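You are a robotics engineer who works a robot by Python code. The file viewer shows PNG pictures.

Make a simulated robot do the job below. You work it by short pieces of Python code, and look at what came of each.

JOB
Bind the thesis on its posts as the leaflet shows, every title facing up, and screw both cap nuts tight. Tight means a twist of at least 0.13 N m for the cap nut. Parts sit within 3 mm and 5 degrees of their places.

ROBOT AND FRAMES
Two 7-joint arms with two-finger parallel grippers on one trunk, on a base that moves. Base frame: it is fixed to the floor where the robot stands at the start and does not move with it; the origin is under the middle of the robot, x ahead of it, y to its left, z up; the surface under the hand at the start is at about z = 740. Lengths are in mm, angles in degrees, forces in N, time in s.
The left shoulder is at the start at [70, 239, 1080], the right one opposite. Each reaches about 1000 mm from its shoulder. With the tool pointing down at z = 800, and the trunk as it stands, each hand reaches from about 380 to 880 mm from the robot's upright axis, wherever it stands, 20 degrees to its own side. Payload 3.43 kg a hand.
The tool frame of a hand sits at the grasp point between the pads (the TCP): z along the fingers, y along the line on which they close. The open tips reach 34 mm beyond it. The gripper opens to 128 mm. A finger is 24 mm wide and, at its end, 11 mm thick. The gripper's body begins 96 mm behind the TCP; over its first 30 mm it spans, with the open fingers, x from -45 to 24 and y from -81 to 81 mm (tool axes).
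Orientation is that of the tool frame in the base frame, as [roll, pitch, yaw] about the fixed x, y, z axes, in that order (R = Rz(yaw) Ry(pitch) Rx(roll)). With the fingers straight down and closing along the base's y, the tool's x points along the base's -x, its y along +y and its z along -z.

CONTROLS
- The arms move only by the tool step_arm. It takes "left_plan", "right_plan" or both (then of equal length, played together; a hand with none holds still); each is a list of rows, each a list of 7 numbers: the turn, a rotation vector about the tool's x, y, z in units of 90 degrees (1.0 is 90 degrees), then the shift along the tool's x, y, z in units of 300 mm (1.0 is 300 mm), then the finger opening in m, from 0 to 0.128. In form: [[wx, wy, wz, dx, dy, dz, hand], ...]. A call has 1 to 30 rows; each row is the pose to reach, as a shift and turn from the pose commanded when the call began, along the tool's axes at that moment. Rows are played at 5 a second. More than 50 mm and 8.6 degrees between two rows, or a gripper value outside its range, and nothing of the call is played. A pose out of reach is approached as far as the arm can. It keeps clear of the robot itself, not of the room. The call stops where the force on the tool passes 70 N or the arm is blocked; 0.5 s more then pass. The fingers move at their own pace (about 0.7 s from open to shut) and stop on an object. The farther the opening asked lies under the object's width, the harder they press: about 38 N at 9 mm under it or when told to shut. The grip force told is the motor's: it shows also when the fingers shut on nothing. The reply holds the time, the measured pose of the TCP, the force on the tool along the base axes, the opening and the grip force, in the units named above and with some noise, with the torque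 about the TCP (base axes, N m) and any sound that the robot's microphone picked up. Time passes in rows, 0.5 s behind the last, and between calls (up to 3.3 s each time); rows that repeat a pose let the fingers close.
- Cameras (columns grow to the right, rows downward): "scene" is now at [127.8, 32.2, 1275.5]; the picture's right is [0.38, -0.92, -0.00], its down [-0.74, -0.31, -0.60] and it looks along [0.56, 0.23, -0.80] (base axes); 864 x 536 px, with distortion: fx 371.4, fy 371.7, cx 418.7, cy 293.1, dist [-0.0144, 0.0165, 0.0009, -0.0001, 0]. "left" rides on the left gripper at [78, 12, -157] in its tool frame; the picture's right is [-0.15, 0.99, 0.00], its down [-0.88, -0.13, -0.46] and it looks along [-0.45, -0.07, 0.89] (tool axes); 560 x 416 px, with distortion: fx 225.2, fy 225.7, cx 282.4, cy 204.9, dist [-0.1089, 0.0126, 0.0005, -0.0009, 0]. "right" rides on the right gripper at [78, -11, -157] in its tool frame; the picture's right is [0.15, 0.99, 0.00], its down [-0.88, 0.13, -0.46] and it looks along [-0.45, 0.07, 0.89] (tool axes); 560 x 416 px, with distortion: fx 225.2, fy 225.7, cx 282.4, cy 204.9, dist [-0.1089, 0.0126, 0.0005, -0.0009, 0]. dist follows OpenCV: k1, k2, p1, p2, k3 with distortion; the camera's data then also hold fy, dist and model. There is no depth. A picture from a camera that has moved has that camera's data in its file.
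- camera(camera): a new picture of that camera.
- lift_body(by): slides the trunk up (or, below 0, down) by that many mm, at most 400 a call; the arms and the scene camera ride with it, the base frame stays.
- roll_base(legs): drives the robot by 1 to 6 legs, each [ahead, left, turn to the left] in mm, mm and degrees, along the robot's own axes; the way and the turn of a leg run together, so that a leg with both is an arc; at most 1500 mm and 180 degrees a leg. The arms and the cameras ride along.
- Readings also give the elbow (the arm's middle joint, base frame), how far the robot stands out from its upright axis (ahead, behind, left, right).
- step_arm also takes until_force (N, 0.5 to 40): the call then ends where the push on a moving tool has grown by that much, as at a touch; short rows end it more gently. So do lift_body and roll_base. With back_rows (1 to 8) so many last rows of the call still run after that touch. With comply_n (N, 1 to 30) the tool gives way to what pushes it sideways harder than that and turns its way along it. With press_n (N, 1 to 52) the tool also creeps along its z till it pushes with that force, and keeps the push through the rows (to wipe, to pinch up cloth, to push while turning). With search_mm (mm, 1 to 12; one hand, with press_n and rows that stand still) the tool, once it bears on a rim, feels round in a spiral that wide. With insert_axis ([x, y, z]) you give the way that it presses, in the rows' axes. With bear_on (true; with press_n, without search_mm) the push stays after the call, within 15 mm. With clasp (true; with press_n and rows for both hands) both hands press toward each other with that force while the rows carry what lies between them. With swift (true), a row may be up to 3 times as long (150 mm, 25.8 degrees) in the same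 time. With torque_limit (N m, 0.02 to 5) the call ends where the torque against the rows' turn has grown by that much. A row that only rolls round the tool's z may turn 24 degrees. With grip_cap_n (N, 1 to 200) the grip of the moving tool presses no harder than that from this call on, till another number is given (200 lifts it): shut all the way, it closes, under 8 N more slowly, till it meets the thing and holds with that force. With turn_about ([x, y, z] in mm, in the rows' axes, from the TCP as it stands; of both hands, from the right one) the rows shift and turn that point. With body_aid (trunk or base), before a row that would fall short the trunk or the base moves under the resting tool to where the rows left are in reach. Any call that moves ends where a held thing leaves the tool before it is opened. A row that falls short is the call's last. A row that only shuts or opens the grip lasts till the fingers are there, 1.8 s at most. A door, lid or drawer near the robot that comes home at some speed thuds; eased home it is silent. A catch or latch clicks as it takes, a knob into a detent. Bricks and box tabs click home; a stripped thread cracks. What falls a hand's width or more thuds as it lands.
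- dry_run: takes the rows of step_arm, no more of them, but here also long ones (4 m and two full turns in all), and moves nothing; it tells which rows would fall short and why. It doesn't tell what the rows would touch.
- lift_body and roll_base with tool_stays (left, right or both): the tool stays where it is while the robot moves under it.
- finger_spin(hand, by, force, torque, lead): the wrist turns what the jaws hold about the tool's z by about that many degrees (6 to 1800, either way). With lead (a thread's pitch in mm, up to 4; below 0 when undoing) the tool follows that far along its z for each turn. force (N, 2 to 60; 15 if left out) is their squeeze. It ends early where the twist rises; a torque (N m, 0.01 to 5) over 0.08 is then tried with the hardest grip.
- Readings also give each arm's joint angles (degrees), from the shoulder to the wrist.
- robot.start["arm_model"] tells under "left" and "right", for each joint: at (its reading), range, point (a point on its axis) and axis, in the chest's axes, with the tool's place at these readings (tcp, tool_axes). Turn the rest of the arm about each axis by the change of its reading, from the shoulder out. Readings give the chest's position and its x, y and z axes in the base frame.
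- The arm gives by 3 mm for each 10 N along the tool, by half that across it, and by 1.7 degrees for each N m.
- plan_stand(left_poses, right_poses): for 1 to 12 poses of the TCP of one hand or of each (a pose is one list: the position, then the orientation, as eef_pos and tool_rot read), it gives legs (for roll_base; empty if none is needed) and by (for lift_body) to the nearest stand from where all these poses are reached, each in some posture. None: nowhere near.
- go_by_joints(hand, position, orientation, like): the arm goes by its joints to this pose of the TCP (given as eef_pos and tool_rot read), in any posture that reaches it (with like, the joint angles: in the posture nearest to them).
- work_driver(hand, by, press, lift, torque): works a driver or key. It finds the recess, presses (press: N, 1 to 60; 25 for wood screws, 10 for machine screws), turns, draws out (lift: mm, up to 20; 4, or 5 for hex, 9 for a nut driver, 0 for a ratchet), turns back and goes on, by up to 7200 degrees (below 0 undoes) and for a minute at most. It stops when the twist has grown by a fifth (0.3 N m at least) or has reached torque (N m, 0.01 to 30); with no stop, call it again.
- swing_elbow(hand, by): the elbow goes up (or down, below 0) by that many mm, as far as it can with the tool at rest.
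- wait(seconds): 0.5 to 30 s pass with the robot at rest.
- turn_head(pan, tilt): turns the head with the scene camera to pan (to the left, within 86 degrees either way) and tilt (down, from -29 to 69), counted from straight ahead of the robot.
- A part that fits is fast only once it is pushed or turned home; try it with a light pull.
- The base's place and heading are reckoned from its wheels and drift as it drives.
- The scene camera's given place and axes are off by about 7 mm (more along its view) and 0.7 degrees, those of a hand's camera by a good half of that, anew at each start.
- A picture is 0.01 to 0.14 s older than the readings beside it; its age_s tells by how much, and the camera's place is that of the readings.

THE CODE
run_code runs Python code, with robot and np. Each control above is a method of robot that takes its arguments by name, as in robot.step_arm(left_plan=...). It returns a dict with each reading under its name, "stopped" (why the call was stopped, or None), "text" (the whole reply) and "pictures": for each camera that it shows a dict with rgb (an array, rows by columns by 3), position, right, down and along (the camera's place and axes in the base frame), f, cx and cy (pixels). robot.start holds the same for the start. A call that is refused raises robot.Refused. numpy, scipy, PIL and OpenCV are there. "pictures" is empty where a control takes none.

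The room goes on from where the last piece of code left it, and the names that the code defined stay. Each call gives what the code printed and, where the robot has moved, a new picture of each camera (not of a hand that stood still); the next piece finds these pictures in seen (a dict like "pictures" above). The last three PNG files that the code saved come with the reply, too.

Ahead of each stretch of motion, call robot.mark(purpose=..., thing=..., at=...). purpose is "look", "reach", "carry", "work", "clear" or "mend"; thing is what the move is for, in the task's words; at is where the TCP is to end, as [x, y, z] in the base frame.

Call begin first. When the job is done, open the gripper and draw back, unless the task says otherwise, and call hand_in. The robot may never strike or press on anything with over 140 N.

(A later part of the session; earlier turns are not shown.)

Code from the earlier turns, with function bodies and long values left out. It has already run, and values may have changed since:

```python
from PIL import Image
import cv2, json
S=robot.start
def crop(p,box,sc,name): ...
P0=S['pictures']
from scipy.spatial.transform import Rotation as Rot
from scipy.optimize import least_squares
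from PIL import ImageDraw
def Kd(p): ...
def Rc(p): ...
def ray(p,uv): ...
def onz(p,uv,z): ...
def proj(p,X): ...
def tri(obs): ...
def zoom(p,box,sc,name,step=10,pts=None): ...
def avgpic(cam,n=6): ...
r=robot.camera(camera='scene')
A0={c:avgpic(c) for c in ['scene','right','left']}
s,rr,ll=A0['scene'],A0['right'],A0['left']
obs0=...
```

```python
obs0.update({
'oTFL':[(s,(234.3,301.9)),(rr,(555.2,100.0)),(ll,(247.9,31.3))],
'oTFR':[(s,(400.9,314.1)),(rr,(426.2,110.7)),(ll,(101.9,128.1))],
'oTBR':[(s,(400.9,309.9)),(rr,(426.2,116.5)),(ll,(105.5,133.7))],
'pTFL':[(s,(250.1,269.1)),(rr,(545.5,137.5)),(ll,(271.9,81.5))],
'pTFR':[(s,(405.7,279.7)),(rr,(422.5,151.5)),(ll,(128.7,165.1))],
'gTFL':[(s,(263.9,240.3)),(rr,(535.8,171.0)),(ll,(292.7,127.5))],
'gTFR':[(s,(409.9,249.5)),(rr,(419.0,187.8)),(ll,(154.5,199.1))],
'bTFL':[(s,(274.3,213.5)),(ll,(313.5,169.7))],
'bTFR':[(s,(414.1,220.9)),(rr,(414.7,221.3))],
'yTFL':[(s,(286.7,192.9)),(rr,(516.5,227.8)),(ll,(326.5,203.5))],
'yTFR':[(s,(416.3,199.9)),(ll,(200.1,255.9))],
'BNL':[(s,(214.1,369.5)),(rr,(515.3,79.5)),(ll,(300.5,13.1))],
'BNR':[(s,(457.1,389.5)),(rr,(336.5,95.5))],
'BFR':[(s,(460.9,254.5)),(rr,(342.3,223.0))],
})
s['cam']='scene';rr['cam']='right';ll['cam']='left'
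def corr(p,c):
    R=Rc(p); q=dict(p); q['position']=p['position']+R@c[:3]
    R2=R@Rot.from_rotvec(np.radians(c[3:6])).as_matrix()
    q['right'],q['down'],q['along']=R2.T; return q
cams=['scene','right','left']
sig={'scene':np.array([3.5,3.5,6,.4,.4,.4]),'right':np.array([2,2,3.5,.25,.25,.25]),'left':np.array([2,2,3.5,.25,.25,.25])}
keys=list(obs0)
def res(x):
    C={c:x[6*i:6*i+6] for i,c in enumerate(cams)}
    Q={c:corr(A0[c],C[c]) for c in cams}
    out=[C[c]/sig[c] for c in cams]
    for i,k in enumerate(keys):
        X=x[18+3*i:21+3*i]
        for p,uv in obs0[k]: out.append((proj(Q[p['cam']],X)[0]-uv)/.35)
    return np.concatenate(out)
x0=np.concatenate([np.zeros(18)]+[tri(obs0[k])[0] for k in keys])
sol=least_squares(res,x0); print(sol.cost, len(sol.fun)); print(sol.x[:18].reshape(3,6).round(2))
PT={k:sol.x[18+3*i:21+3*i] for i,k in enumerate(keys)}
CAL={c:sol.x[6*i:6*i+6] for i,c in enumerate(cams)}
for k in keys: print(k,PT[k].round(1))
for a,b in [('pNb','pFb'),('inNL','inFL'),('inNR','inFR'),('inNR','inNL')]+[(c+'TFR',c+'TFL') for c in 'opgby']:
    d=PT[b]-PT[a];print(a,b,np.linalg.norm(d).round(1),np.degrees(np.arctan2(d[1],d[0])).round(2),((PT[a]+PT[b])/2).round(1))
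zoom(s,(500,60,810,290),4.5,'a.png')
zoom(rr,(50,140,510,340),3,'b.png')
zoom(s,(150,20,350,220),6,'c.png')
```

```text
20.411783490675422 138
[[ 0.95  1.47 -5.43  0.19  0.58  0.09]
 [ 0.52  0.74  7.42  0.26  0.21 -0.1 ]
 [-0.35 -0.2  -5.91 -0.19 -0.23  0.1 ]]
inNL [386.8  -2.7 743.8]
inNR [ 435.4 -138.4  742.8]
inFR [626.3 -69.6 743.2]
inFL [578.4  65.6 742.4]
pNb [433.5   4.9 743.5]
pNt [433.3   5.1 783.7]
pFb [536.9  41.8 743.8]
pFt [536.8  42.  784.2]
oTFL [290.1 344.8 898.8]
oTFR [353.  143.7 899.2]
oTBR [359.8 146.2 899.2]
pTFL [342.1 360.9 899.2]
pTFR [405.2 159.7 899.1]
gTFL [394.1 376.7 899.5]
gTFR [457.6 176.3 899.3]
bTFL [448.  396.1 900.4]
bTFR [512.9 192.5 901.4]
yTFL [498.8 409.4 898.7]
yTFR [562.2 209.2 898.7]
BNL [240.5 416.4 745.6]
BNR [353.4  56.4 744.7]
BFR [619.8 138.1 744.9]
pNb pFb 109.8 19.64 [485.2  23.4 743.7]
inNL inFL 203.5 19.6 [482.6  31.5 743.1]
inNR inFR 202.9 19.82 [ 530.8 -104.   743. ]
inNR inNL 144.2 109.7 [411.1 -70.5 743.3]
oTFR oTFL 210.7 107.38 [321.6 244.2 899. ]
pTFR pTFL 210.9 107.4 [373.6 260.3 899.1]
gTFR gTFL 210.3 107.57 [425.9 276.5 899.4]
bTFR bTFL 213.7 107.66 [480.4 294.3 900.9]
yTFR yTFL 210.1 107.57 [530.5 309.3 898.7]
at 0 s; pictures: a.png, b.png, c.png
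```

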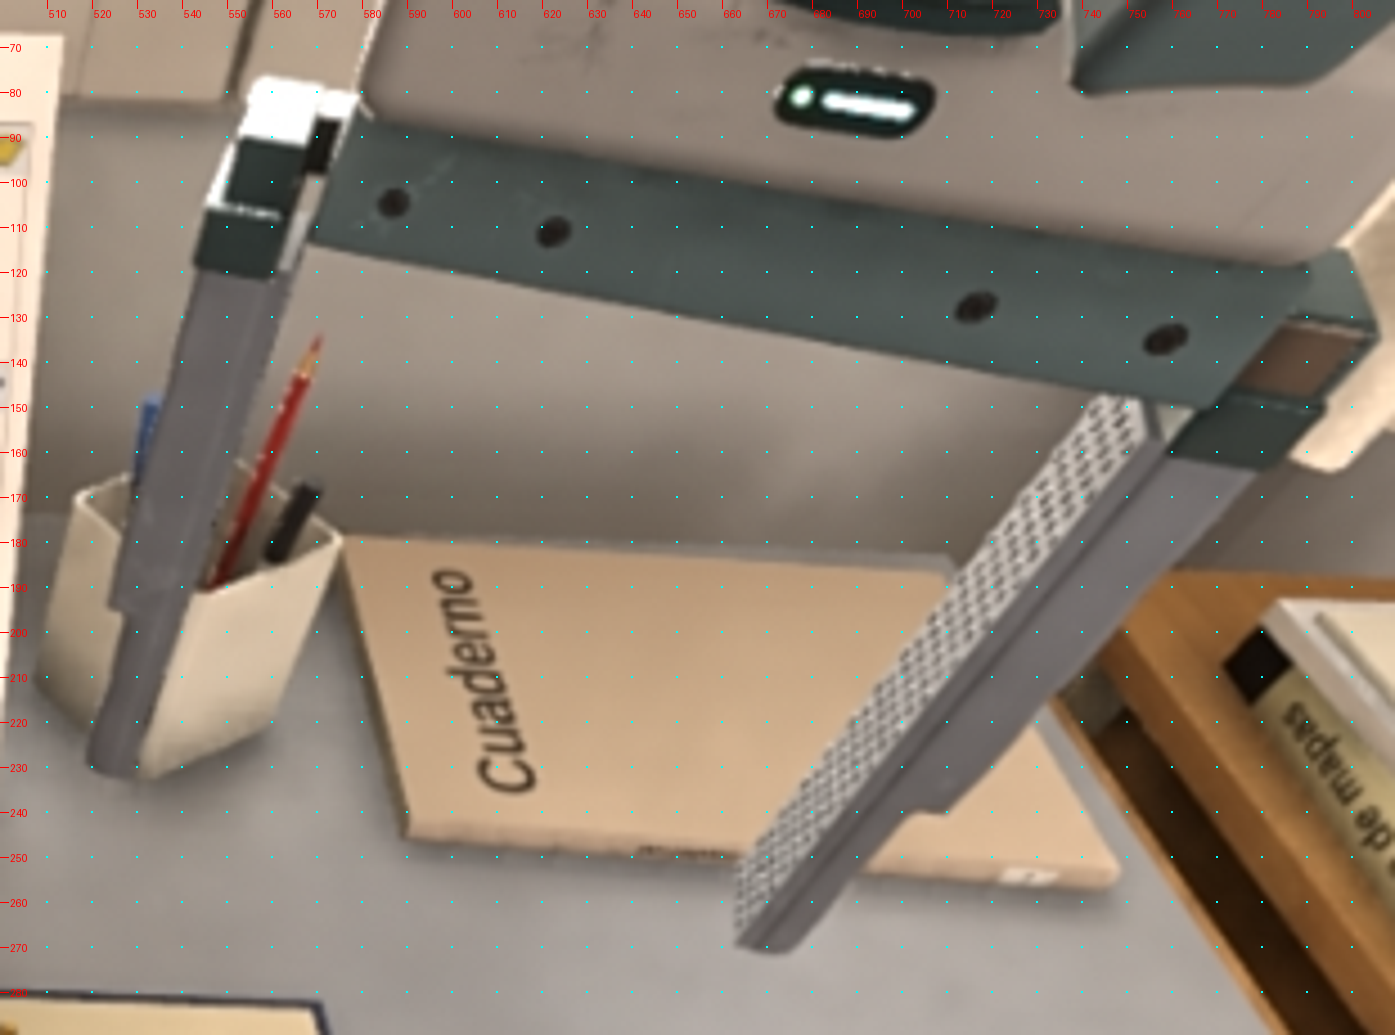

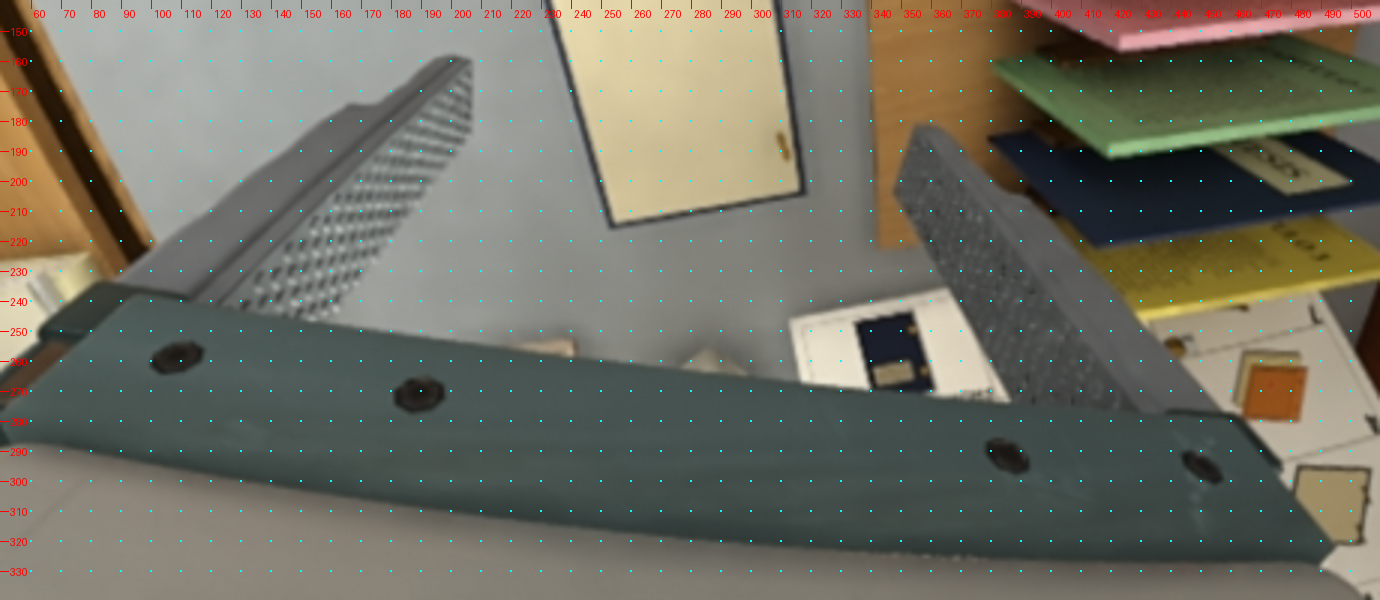

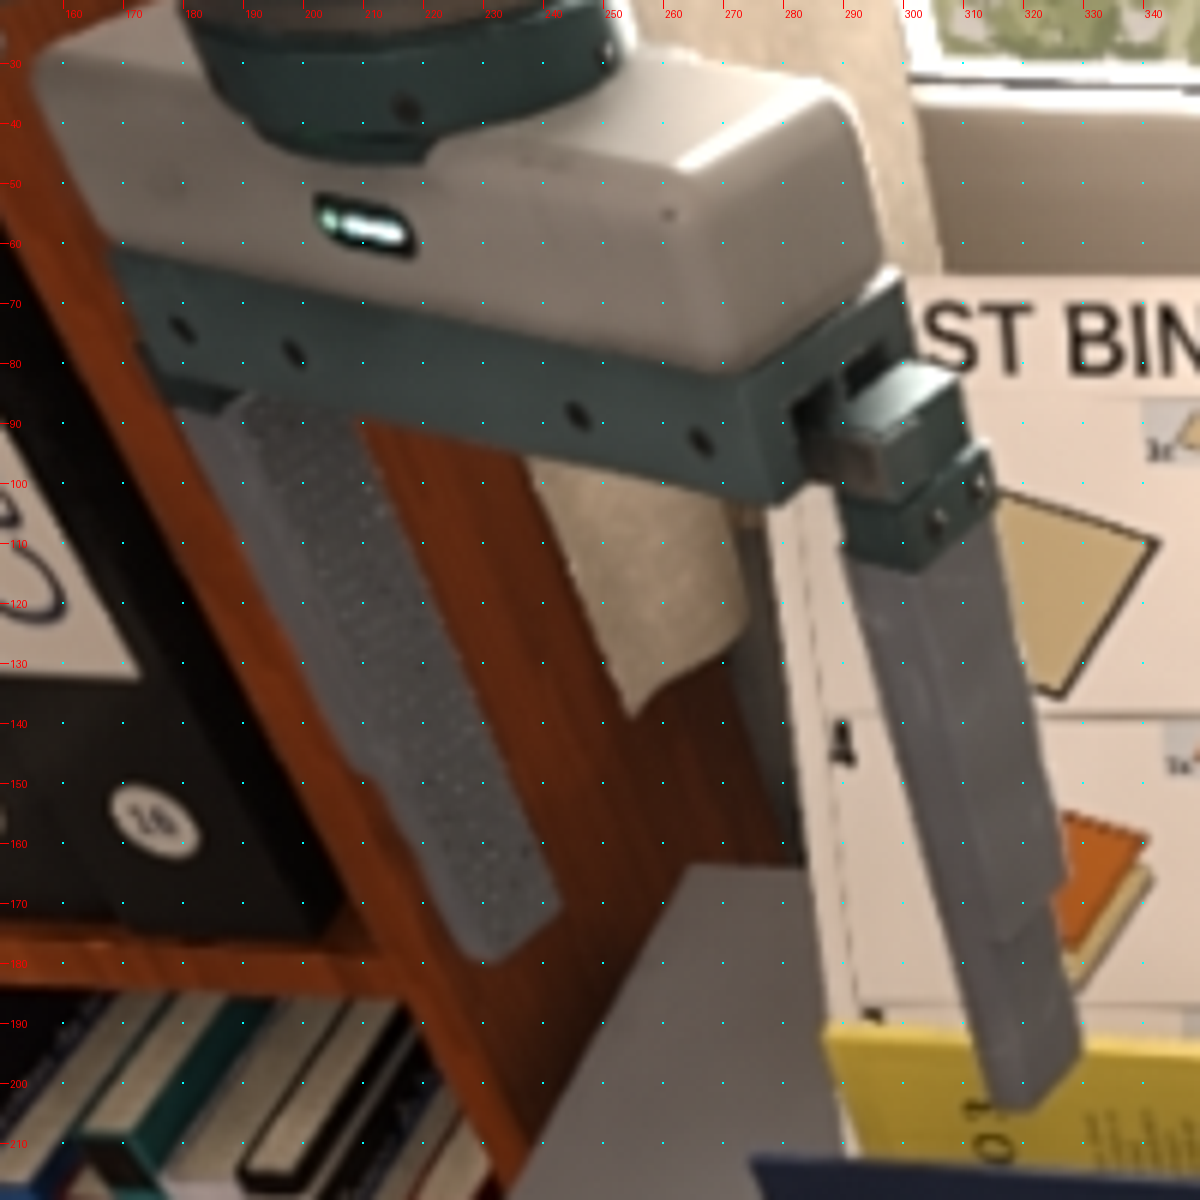

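```python
Q={c:corr(A0[c],CAL[c]) for c in cams}
def unit(a): return np.array([np.cos(np.radians(a)),np.sin(np.radians(a)),0])
U,V,Z=unit(17.45),unit(107.45),np.array([0,0,1.])
def uv(X): return np.array([X@U,X@V,X[2]]).round(1)
for n,px,z in [('desk FL',(265,165),740),('desk NL',(137,403),740),('desk N',(800,455),740),('desk R',(860,395),740),('desk FR',(712,184),740),('note NL',(590,246),740),('note NR',(747,257),740),('cup',(531,233),740),('leaf BR',(499,237),740),('nutR',(428.4,266.9),760)]:
    X=onz(Q['scene'],px,z);print(n,X.round(0),uv(X))
X=onz(Q['left'],(327.5,172.5),760);print('nutL',X.round(0),uv(X))
for k in PT: print(k,uv(PT[k]))
def onplane(p,px,X0,n):
    v=ray(p,px);o=p['position'];return o+v*((X0-o)@n)/(v@n)
print(uv(onplane(Q['scene'],(404.1,368.9),PT['oTFR'],U)),uv(onplane(Q['scene'],(382,354),PT['oTFR'],U)),uv(onplane(Q['scene'],(283,348.5),PT['oTFR'],U)))
print('leaf top',uv(onplane(Q['scene'],(514,68),onz(Q['scene'],(499,237),740),V)))
def Rof(r,h): return Rot.from_euler('xyz',r[h+'_tool_rot'],degrees=True).as_matrix()
def Pof(r,h): return np.array(r[h+'_eef_pos'],float)
R0,p0=Rof(S,'right'),Pof(S,'right')
for n,a,b in [('s1',(587,104.5),(450,295)),('s2',(622.5,111),(385.3,291.3)),('s3',(716.5,127.7),(189.3,271)),('s4',(758.5,134.8),(108.5,258.5)),('tip',(662.7,269.3),(206.8,159.5)),('bodyc',(567.5,113),(461,279))]:
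    X,e=tri([(Q['scene'],a),(Q['right'],b)]);print(n,((X-p0)@R0).round(1),e)
zoom(s,(0,0,300,360),4,'a.png',20)
zoom(ll,(360,0,560,330),4,'b.png',20)
zoom(rr,(0,20,200,300),4,'c.png',20)
```

```text
desk FL [726. 679. 740.] [895.8 430.2 740. ]
desk NL [156. 489. 740.] [295.  419.9 740. ]
desk N [ 446. -408.  740.] [ 303.3 -522.8  740. ]
desk R [ 580. -506.  740.] [ 401.6 -656.3  740. ]
desk FR [1070. -340.  740.] [ 918.7 -645.5  740. ]
note NL [747. -96. 740.] [ 684.2 -315.8  740. ]
note NR [ 836. -388.  740.] [ 681.3 -621.3  740. ]
cup [739.  23. 740.] [ 711.4 -199.7  740. ]
leaf BR [701.  82. 740.] [ 693.4 -132.4  740. ]
nutR [553. 181. 760.] [581.4   6.7 760. ]
nutL [506. 435. 760.] [613.5 263.  760. ]
inNL [ 368.2 -118.5  743.8]
inNR [ 373.8 -262.6  742.8]
inFR [ 576.6 -254.2  743.2]
inFL [ 571.5 -110.9  742.4]
pNb [ 415.  -125.3  743.5]
pNt [ 414.9 -125.1  783.7]
pFb [ 524.7 -121.1  743.8]
pFt [ 524.7 -120.9  784.2]
oTFL [380.1 241.9 898.8]
oTFR [379.9  31.2 899.2]
oTBR [387.1  31.6 899.2]
pTFL [434.6 241.7 899.2]
pTFR [434.4  30.9 899.1]
gTFL [489.  241.2 899.5]
gTFR [489.4  30.9 899.3]
bTFL [546.2 243.5 900.4]
bTFR [547.   29.8 901.4]
yTFL [598.6 241.  898.7]
yTFR [599.1  31.  898.7]
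BNL [354.3 325.1 745.6]
BNR [354.1 -52.2 744.7]
BFR [632.6 -54.1 744.9]
[379.9  30.9 746.8] [379.9  62.4 790.7] [379.9 212.7 783.6]
leaf top [ 927.4 -132.4  969.5]
s1 [  25.9   53.6 -105.5] [array([-0. ,  0.1]), array([0.1, 0.2])]
s2 [  26.3   29.7 -105.8] [array([-0., -0.]), array([-0., -0.])]
s3 [  26.5  -28.1 -106.2] [array([-0.9, -0.1]), array([-1.9, -0.4])]
s4 [  25.4  -52.5 -105.5] [array([-1. ,  0.4]), array([-1.8,  0.5])]
tip [ 13.9 -64.8  32.6] [array([-0.4, -0.1]), array([-0.4, -0.1])]
bodyc [ 25.8  64.5 -97.2] [array([0., 0.]), array([0. , 0.1])]
at 0 s; pictures: a.png, b.png, c.png
```

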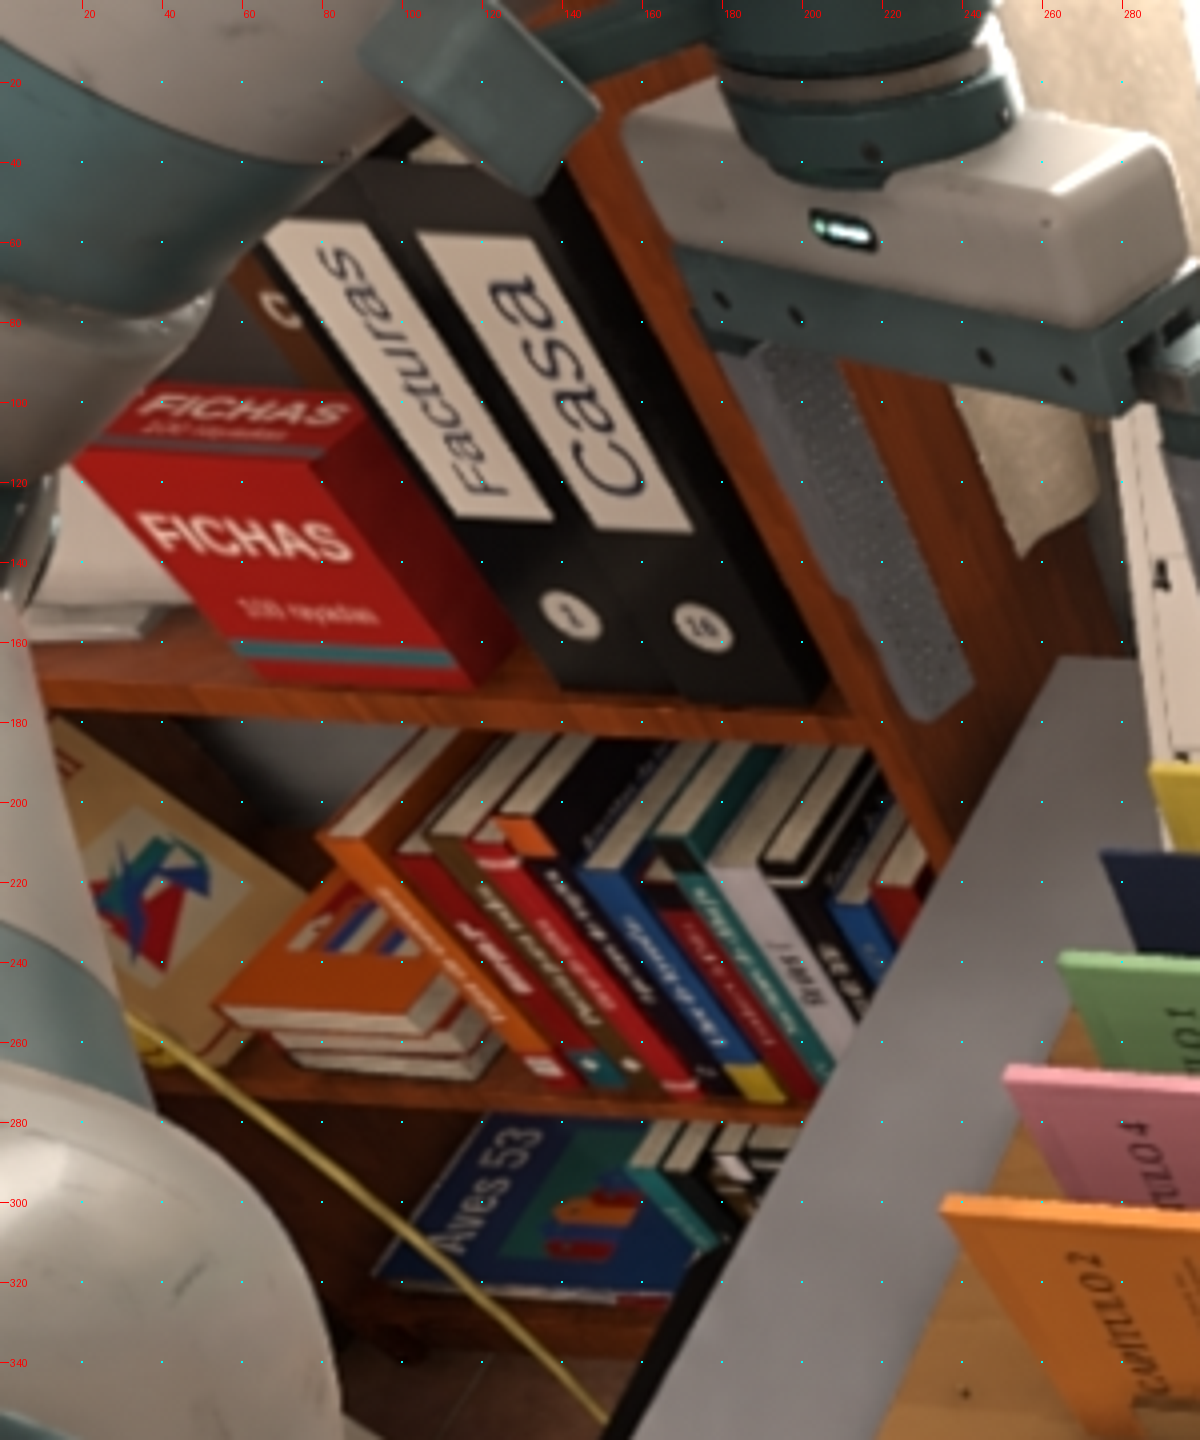

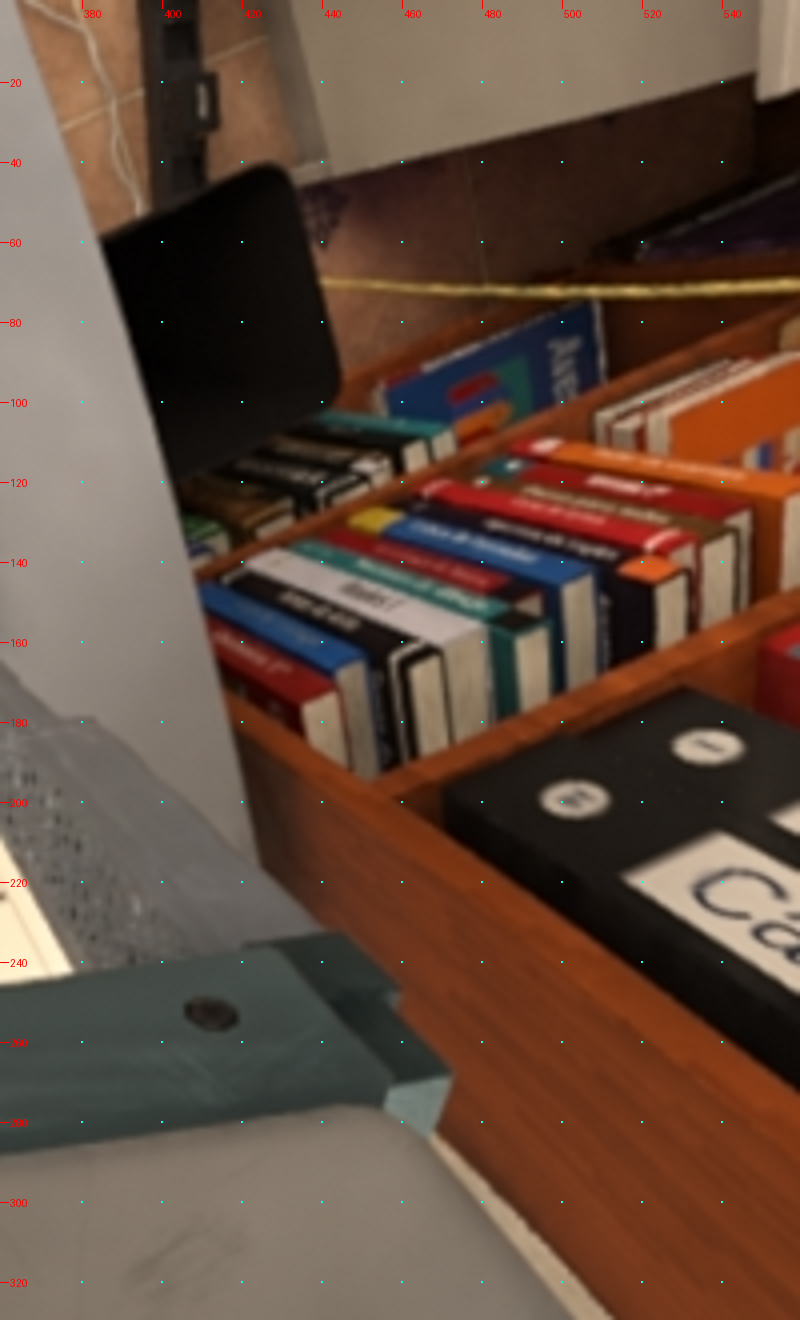

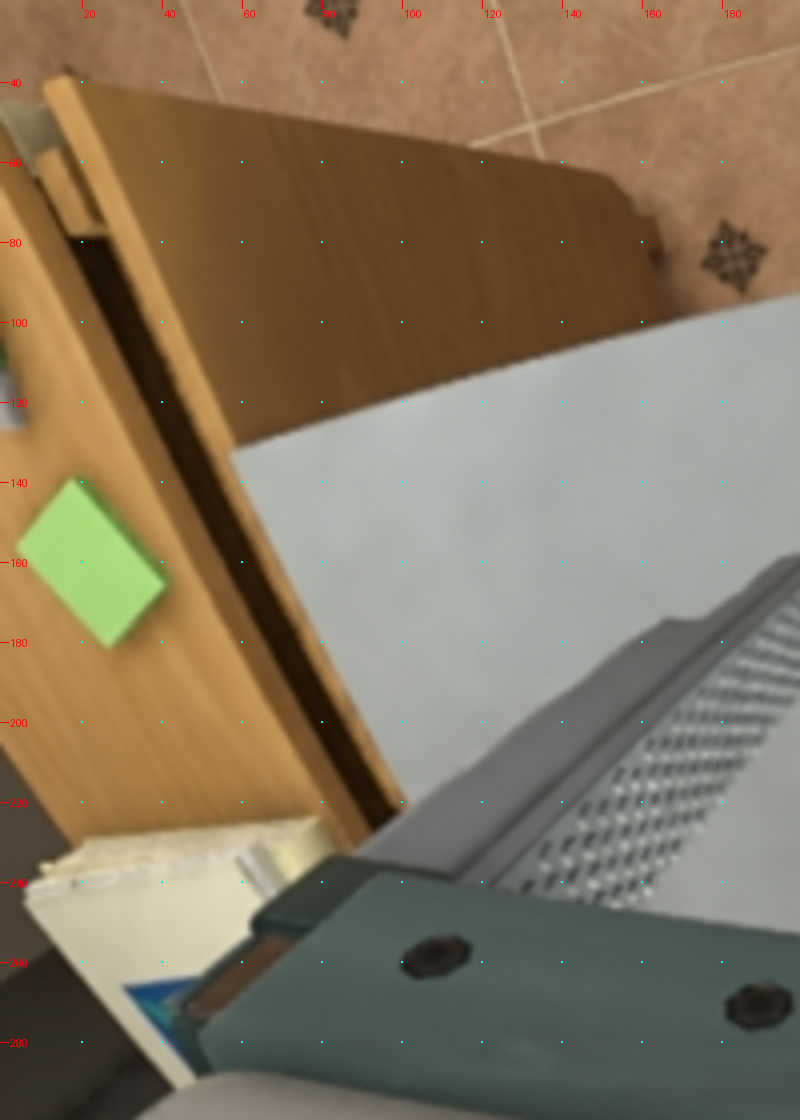

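```python
X,e=tri([(Q['scene'],(175.5,156.5)),(Q['left'],(503,199.5))]);print('binder',uv(X),e)
X,e=tri([(Q['scene'],(783,194)),(Q['right'],(50,262))])
AM=S['arm_model']
def fk(h,q,chest=None):
    m=AM[h]; T=np.eye(4); pts=[]
    for i in range(7):
        a=np.array(m['axis'][i]);a=a/np.linalg.norm(a);p=np.array(m['point'][i])
        pts.append(T[:3,:3]@p+T[:3,3])
        R=Rot.from_rotvec(a*np.radians(q[i]-m['at'][i])).as_matrix()
        Ti=np.eye(4);Ti[:3,:3]=R;Ti[:3,3]=p-R@p;T=T@Ti
    Rch=np.array(S['chest axes']).T; pc=np.array(S['chest position']) if chest is None else chest
    p=T[:3,:3]@np.array(m['tcp'])+T[:3,3]; R=T[:3,:3]@np.array(m['tool_axes']).T
    return Rch@p+pc,Rch@R,[Rch@x+pc for x in pts]
def ik(h,p,R,q0,w=.02):
    lo,hi=np.array(AM[h]['range']).T
    def f(q):
        a,b,_=fk(h,q);return np.concatenate([a-p,Rot.from_matrix(b@R.T).as_rotvec()*300,w*(q-q0)])
    so=least_squares(f,np.clip(q0,lo+.01,hi-.01),bounds=(lo,hi));return so.x,np.linalg.norm(so.fun[:6])
print(fk('right',AM['right']['at'])[:2])
Aa,Bb=unit(19.65),unit(109.65)
def Rgrasp(sg): # sg=+1: y_t = title normal
    y=-U*sg;z=-Z;return np.array([np.cross(y,z),y,z]).T
def Rplace(sg,th,yaw=19.65):
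    B=unit(yaw+90);t=np.radians(th);z=B*np.cos(t)-Z*np.sin(t);n=Z*np.cos(t)+B*np.sin(t);y=n*sg
    return np.array([np.cross(y,z),y,z]).T
def W(u,v,z): return U*u+V*v+Z*z
def row(p0,R0,p,R,g): return list(Rot.from_matrix(R0.T@R).as_rotvec()/(np.pi/2))+list(R0.T@(p-p0)/300)+[g/1000]
from scipy.spatial.transform import Slerp
def simpath(h,q,wps,n=8):
    p,R,_=fk(h,q)
    for p1,R1 in wps:
        sl=Slerp([0,1],Rot.from_matrix([R,R1]));em=0
        for t in np.linspace(0,1,n+1)[1:]:
            q,e=ik(h,p+(p1-p)*t,sl(t).as_matrix(),q);em=max(em,e)
        p,R=p1,R1; print(uv(p),q.round(0),round(em,1),'elbow',uv(fk(h,q)[2][3]))
    return q
for sg in (1,-1):
    print(sg)
    wps=[(W(438,136,960),Rgrasp(sg)),(W(438,136,900),Rgrasp(sg)),(W(438,136,970),Rgrasp(sg)),(W(438,-100,980),Rgrasp(sg)),(W(475,-258,815),Rplace(sg,12)),(W(600,-100,980),Rgrasp(sg)),(W(602,136,970),Rgrasp(sg)),(W(602,136,900),Rgrasp(sg))]
    simpath('right',np.array(AM['right']['at']),wps)
    print(robot.dry_run(right_plan=[row(p0,R0,p,R,40) for p,R in wps])['text'])
```

```text
binder [771.2 545.1 836.1] [array([ 0., -0.]), array([ 0., -0.])]
(array([ 436.18715,  -35.9427 , 1048.75146]), array([[-1.00002109e+00, -2.91120000e-04,  2.00000000e-03],
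       [-3.07980000e-04,  1.00000336e+00,  1.00000000e-03],
       [-1.99958000e-03,  1.00111000e-03, -1.00002445e+00]]))
1
[438. 136. 960.] [  91.  -21.  -73.   92.  -90.  107. -172.] 19.9 elbow [ 419.9 -189.9 1095.7]
[438. 136. 900.] [  91.  -20.  -82.   93.  -90.   97. -172.] 19.8 elbow [ 421.5 -201.6 1092.6]
[438. 136. 970.] [  91.  -22.  -71.   91.  -90.  109. -172.] 20.2 elbow [ 419.5 -187.3 1096.9]
[ 438. -100.  980.] [  87.    6.  -64.  116.  -82.  115. -172.] 35.1 elbow [ 398.7 -395.3 1073.1]
[ 475. -258.  815.] [  33.   29.  -26.   91.  -63.   90. -160.] 22.5 elbow [ 157.2 -507.1  778.2]
[ 600. -100.  980.] [  98.    6.  -81.  103.  -90.   98. -172.] 139.1 elbow [ 395.9 -387.7 1147.9]
[602. 136. 970.] [ 101.  -18.  -85.   82.  -90.   90. -172.] 133.7 elbow [ 414.7 -210.4 1162.3]
[602. 136. 900.] [ 101.  -18.  -95.   83.  -90.   79. -172.] 121.1 elbow [ 415.5 -207.3 1156.5]
right hand would fall short: row 1, 2, 3, 4, 5, 6, 7, 8 (row 1: joint 7 at its end (1 is at the shoulder); short by 13.0 mm and 4.0 degrees; no clear posture reaches the last pose from here; it does with the base 0.0 mm ahead and 100.0 to the left; it does with the tool turned by [14.0, 5.0, 0.0] degrees about the base axes; with body_aid the robot looks for a place from which the rows are in reach)
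-1
[438. 136. 960.] [ 98. -20. -79.  88. -83.  99.   2.] 0.0 elbow [ 417.  -196.7 1139.6]
[438. 136. 900.] [ 93. -20. -84.  90. -87.  95.   3.] 0.0 elbow [ 420.8 -200.2 1103.8]
[438. 136. 970.] [ 98. -20. -78.  88. -82. 100.   2.] 0.0 elbow [ 416.  -196.  1145.6]
[ 438. -100.  980.] [ 95.  11. -74. 112. -78. 104.  -4.] 0.0 elbow [ 384.7 -422.7 1130.3]
[ 475. -258.  815.] [ 49.  43. -59.  91. -42.  71.   5.] 0.0 elbow [ 160.9 -588.2  875.8]
[ 600. -100.  980.] [ 97.   3. -79.  78. -85. 102. -31.] 0.0 elbow [ 404.1 -365.1 1140.6]
[602. 136. 970.] [105. -23. -90.  57. -75.  90. -27.] 21.9 elbow [ 405.3 -171.6 1180.7]
[602. 136. 900.] [ 97. -23. -90.  59. -84.  89. -25.] 21.5 elbow [ 415.4 -174.8 1126.1]
right hand would fall short: row 7, 8 (row 7: joint 2 at its end (1 is at the shoulder); short by 30.0 mm and 0.0 degrees; no clear posture reaches the last pose from here; it does with the base 0.0 mm ahead and 100.0 to the left; it does with the tool turned by [14.0, 5.0, 0.0] degrees about the base axes; with body_aid the robot looks for a place from which the rows are in reach)
at 0 s; pictures: scene
```

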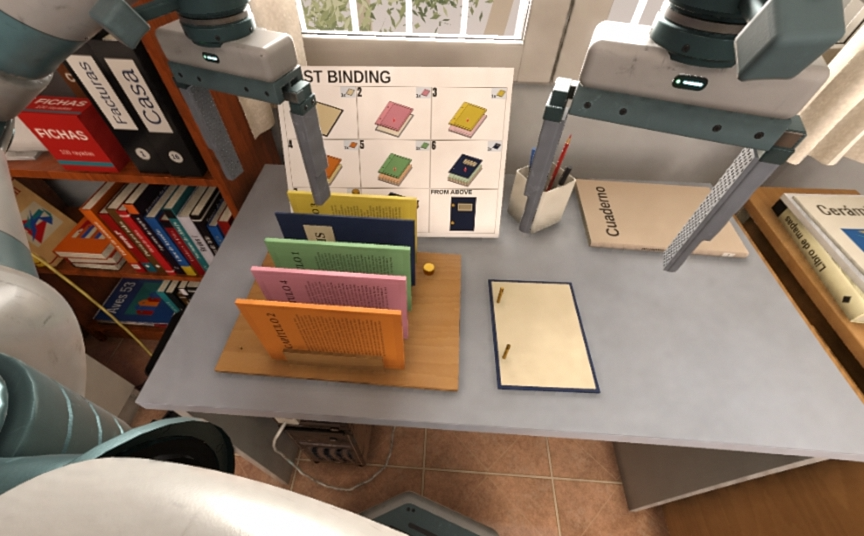

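```python
pl=Q['left'];n=np.cross(ray(pl,(441,70)),ray(pl,(558,70.5)))
for px in [(33,254),(152,355)]: print('cord',uv(onplane(Q['scene'],px,pl['position'],n)))
for px in [(443,44),(548,18),(428,0)]: print('floor',uv(onz(pl,px,0)))
for px in [(270,70),(340,68),(378,35),(228,10)]: print('base',uv(onz(Q['right'],px,200)))
for px in [(165,90),(153,64)]: print('cab floor',uv(onz(Q['right'],px,0)))
for px in [(14,39),(57,132),(78,224),(10,240)]: print('cab top',uv(onz(Q['right'],px,740)))
Tn=Rot.from_euler('z',-20,degrees=True).as_matrix()
sg=-1
wps=[(W(438,136,960),Rgrasp(sg)),(W(438,136,900),Rgrasp(sg)),(W(438,136,970),Rgrasp(sg)),(W(438,-100,980),Rgrasp(sg)),(W(475,-258,815),Rplace(sg,12)),(W(475,-310,830),Rplace(sg,12)),(W(600,-100,980),Rgrasp(sg)),(W(602,136,970),Rgrasp(sg)),(W(602,136,900),Rgrasp(sg)),(W(383,136,970),Rgrasp(sg)),(W(383,-100,970),Rgrasp(sg)),(W(581,7,790),Rgrasp(sg)),(W(613,263,790),Rgrasp(sg))]
simpath('right',np.array(AM['right']['at']),[(Tn@p,Tn@R) for p,R in wps])
print(robot.dry_run(right_plan=[row(p0,R0,Tn@p,Tn@R,40) for p,R in wps])['text'])
```

```text
cord [ 702.7 1026.3  570.6]
cord [655.7 954.9 118.5]
floor [ 555.1 1031.3    0. ]
floor [ 633.8 1594.8    0. ]
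floor [ 352.5 1010.9    0. ]
base [ 241.5 -184.9  200. ]
base [273.   90.1 200. ]
base [170.4 248.2 200. ]
base [   7.8 -302.3  200. ]
cab floor [ 213.6 -721.7    0. ]
cab floor [  86.3 -743.4    0. ]
cab top [ 122.6 -651.7  740. ]
cab top [ 311.5 -649.1  740. ]
cab top [ 537.8 -728.2  740. ]
cab top [  554.9 -1022.2   740. ]
[458.1 -22.  960. ] [ 96.   0. -78. 104. -82. 101.  17.] 0.0 elbow [ 409.5 -350.  1129.7]
[458.1 -22.  900. ] [ 91.   1. -82. 106. -87.  97.  18.] 0.0 elbow [ 411.3 -353.9 1091.4]
[458.1 -22.  970. ] [ 96.   0. -77. 103. -81. 101.  17.] 0.0 elbow [ 408.9 -349.2 1136.1]
[ 377.4 -243.8  980. ] [ 94.  32. -71. 127. -73. 105.  10.] 0.0 elbow [ 292.1 -556.9 1120.9]
[ 358.1 -404.9  815. ] [ 39.  74. -63. 105. -21.  57. -14.] 0.0 elbow [ -28.3 -665.8  977.6]
[ 340.3 -453.8  830. ] [ 39.  78. -61. 100. -18.  65. -16.] 0.0 elbow [ -46.5 -669.1  998.5]
[ 529.6 -299.2  980. ] [ 94.  29. -75.  98. -84. 106. -17.] 0.0 elbow [ 310.8 -537.9 1118.7]
[612.2 -78.1 970. ] [ 96.  -1. -79.  74. -87. 103. -12.] 0.0 elbow [ 411.6 -339.9 1131.6]
[612.2 -78.1 900. ] [ 91.   0. -82.  77. -91.  98. -11.] 0.0 elbow [ 412.9 -347.3 1089.5]
[406.4  -3.2 970. ] [ 96.  -2. -76. 110. -79. 101.  27.] 0.0 elbow [ 412.5 -333.8 1135.1]
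[ 325.7 -225.   970. ] [ 93.  31. -68. 136. -71. 104.  21.] 0.0 elbow [ 300.6 -549.4 1113.9]
[ 548.4 -192.1  790. ] [  79.   18.  -83.   97. -100.   95.   -9.] 0.0 elbow [ 355.6 -469.  1002.9]
[666.   37.5 790. ] [  82.  -21.  -84.   45. -102.   91.  -22.] 0.0 elbow [ 417.  -191.2 1027.8]
right hand would fall short: row 5, 7, 8, 9, 10, 11, 12, 13 (row 5: joint 4 at its end (1 is at the shoulder); short by 180.0 mm and 200.0 degrees; another posture of the arm reaches the last pose; with body_aid the robot looks for a place from which the rows are in reach)
at 0 s; pictures: scene
```

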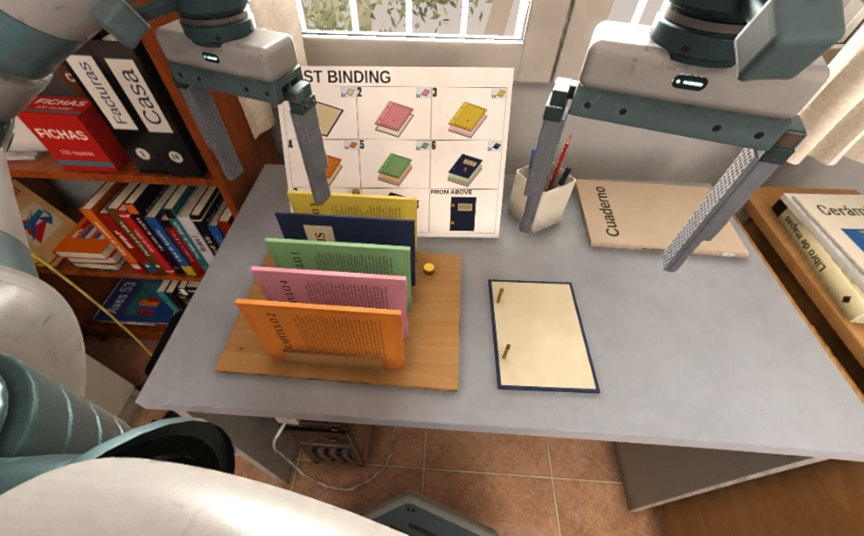

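```python
def rows_of(p0,R0,L):
    out=[];prev=np.zeros(3)
    for p,R,g in L:
        w=Rot.from_matrix(R0.T@R).as_rotvec();a=np.linalg.norm(w)
        if a>1e-6:
            w2=w/a*(a-2*np.pi)
            if np.linalg.norm(w2-prev)<np.linalg.norm(w-prev): w=w2
        prev=w
        out.append([float(x) for x in list(w/(np.pi/2))+list(R0.T@(p-p0)/300)+[min(max(g,0),128)/1000]])
    return out
print(robot.dry_run(right_plan=rows_of(p0,R0,[(Tn@p,Tn@R,40) for p,R in wps]))['text'])
```

```text
every row is in reach
at 0 s; pictures: scene
```

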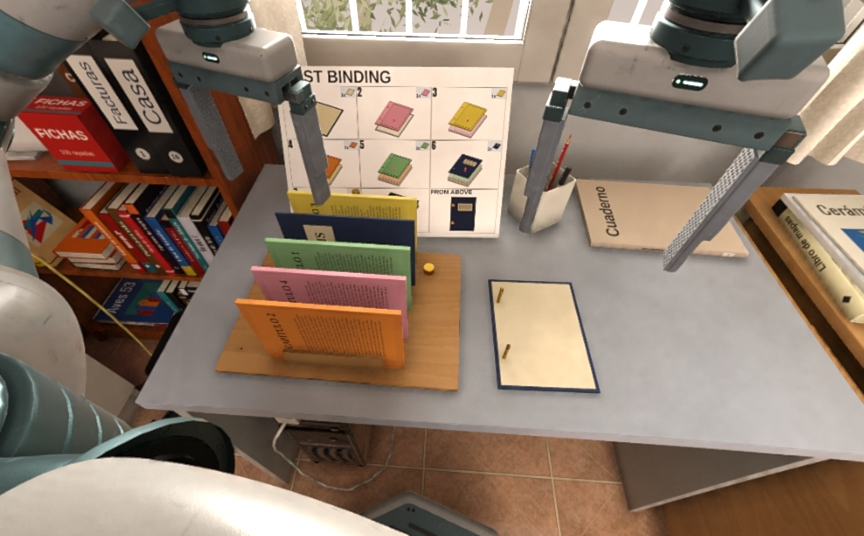

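```python
robot.mark(purpose='reach',thing='pink chapter',at=[426,117,1046])
r=robot.roll_base(legs=[[0,0,20]]);print(r['text'])
r=robot.turn_head(pan=-8,tilt=53);print(r['text'])
last=r
```

```text
clock: 1.6
left_eef_pos: [283.6, 485.8, 1005.3]
left_tool_rot: [-179.9, -0.1, -159.7]
left_force: [0.0, -0.1, 0.6]
left_moment: [0.01, 0.0, 0.02]
left_opening: 128.0
left_finger_force: 0.1
left_joint angles: [88.2, 64.9, -57.2, 125.9, 108.8, -115.2, 65.0]
left_elbow: [45.0, 674.9, 1090.5]
right_eef_pos: [424.8, 120.7, 1046.7]
right_tool_rot: [-179.9, -0.2, -159.6]
right_force: [0.5, 0.0, 0.6]
right_moment: [0.0, 0.03, -0.02]
right_opening: 127.8
right_finger_force: 0.1
right_joint angles: [94.8, 16.5, -60.4, 116.3, -70.8, 115.2, -74.7]
right_elbow: [573.3, -146.9, 1129.2]
trunk travel left (down, up): [-560.0, 380.0]
robot x, y, heading: [-0.4, 2.8, 20.5]
stands out: [563.0, 299.0, 698.0, 407.0]
chest position: [4.0, 2.2, 1078.9]
chest axes: [[0.9376, 0.3478, -0.0039], [-0.3478, 0.9376, -0.0008], [0.0034, 0.0021, 1.0]]
head pan, tilt: [22.6, 52.8]
clock: 2.9
left_eef_pos: [284.2, 487.6, 1005.4]
left_tool_rot: [-179.9, -0.1, -159.7]
left_force: [0.2, -0.1, 0.5]
left_moment: [-0.01, 0.0, 0.02]
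left_opening: 128.0
left_finger_force: 0.2
left_joint angles: [88.2, 65.0, -57.2, 125.9, 108.8, -115.2, 65.0]
left_elbow: [45.0, 674.9, 1090.5]
right_eef_pos: [424.8, 119.4, 1045.1]
right_tool_rot: [-179.9, -0.2, -159.7]
right_force: [-0.4, 0.5, -0.7]
right_moment: [0.02, -0.03, -0.01]
right_opening: 127.8
right_finger_force: 0.1
right_joint angles: [94.8, 16.4, -60.4, 116.3, -70.8, 115.1, -74.6]
right_elbow: [573.3, -146.9, 1129.2]
trunk travel left (down, up): [-560.0, 380.0]
robot x, y, heading: [-0.4, 2.9, 20.4]
stands out: [563.0, 299.0, 699.0, 406.0]
chest position: [3.5, 2.7, 1078.9]
chest axes: [[0.9378, 0.3471, -0.0037], [-0.3471, 0.9378, -0.0014], [0.003, 0.0026, 1.0]]
head pan, tilt: [-8.0, 53.0]
at 3 s; pictures: scene, right, left
```

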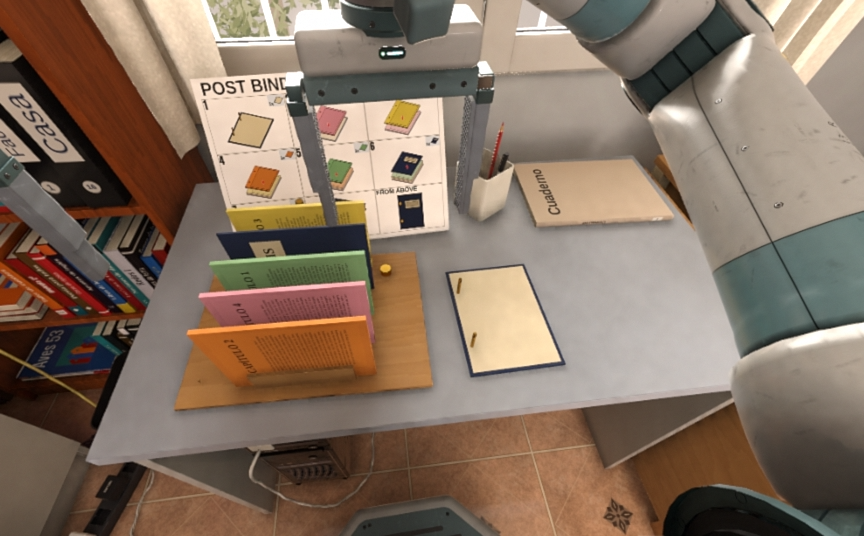

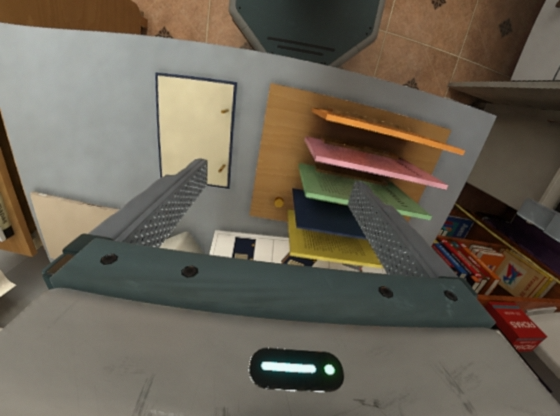

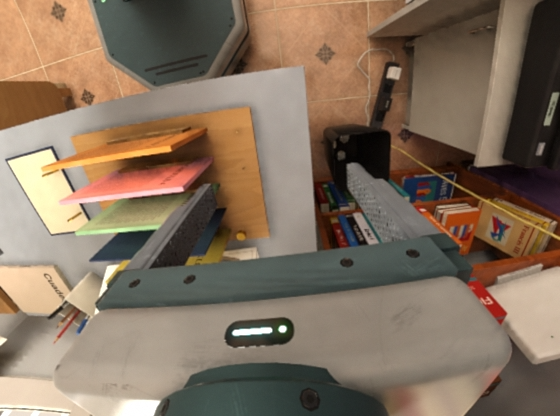

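```python
def pic(cam,n=6):
    p=avgpic(cam,n);p['cam']=cam;return p
A1={c:pic(c) for c in cams}
for c in cams: print(c,A1[c]['position'],seen[c]['position'],A1[c]['along'])
for h in ['right','left']:
    R=Rof(last,h);print((A1[h]['position']-Pof(last,h))@R, (R.T@Rc(A1[h])).round(4))
    R=Rof(S,h);print((A0[h]['position']-Pof(S,h))@R, (R.T@Rc(A0[h])).round(4))
def C(p): return corr(p,CAL[p['cam']])
allp=np.array(list(PT.values()))
zoom(A1['scene'],(170,190,580,420),3.6,'a.png',20,proj(C(A1['scene']),allp))
zoom(A1['right'],(145,60,475,270),4.5,'b.png',20,proj(C(A1['right']),allp))
zoom(A1['left'],(0,95,285,275),5,'c.png',20,proj(C(A1['left']),allp))
```

```text
scene [ 128.1   37.4 1275.3] [ 128.1   37.4 1275.3] [ 0.5862  0.126  -0.8003]
right [ 356.2   83.8 1204.5] [ 356.2   83.8 1204.5] [ 0.3963  0.217  -0.892 ]
left [ 207.6  472.5 1164.7] [ 207.6  472.5 1164.7] [ 0.4463  0.0924 -0.8902]
[  77.24603272   -9.86678219 -159.11435208] [[ 1.474e-01 -8.807e-01 -4.501e-01]
 [ 9.891e-01  1.310e-01  6.760e-02]
 [-5.000e-04 -4.551e-01  8.904e-01]]
[  77.37616805   -9.72393457 -158.18240646] [[ 0.146  -0.8799 -0.4522]
 [ 0.9893  0.1312  0.0641]
 [ 0.0029 -0.4567  0.8896]]
[  77.35893414   12.13533351 -159.18664828] [[-1.462e-01 -8.799e-01 -4.522e-01]
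 [ 9.893e-01 -1.301e-01 -6.660e-02]
 [-2.000e-04 -4.571e-01  8.894e-01]]
[  77.22239715   12.765241   -159.3       ] [[-0.1427 -0.8819 -0.4493]
 [ 0.9898 -0.1266 -0.0657]
 [ 0.0011 -0.4541  0.8909]]
at 3 s; pictures: a.png, b.png, c.png
```

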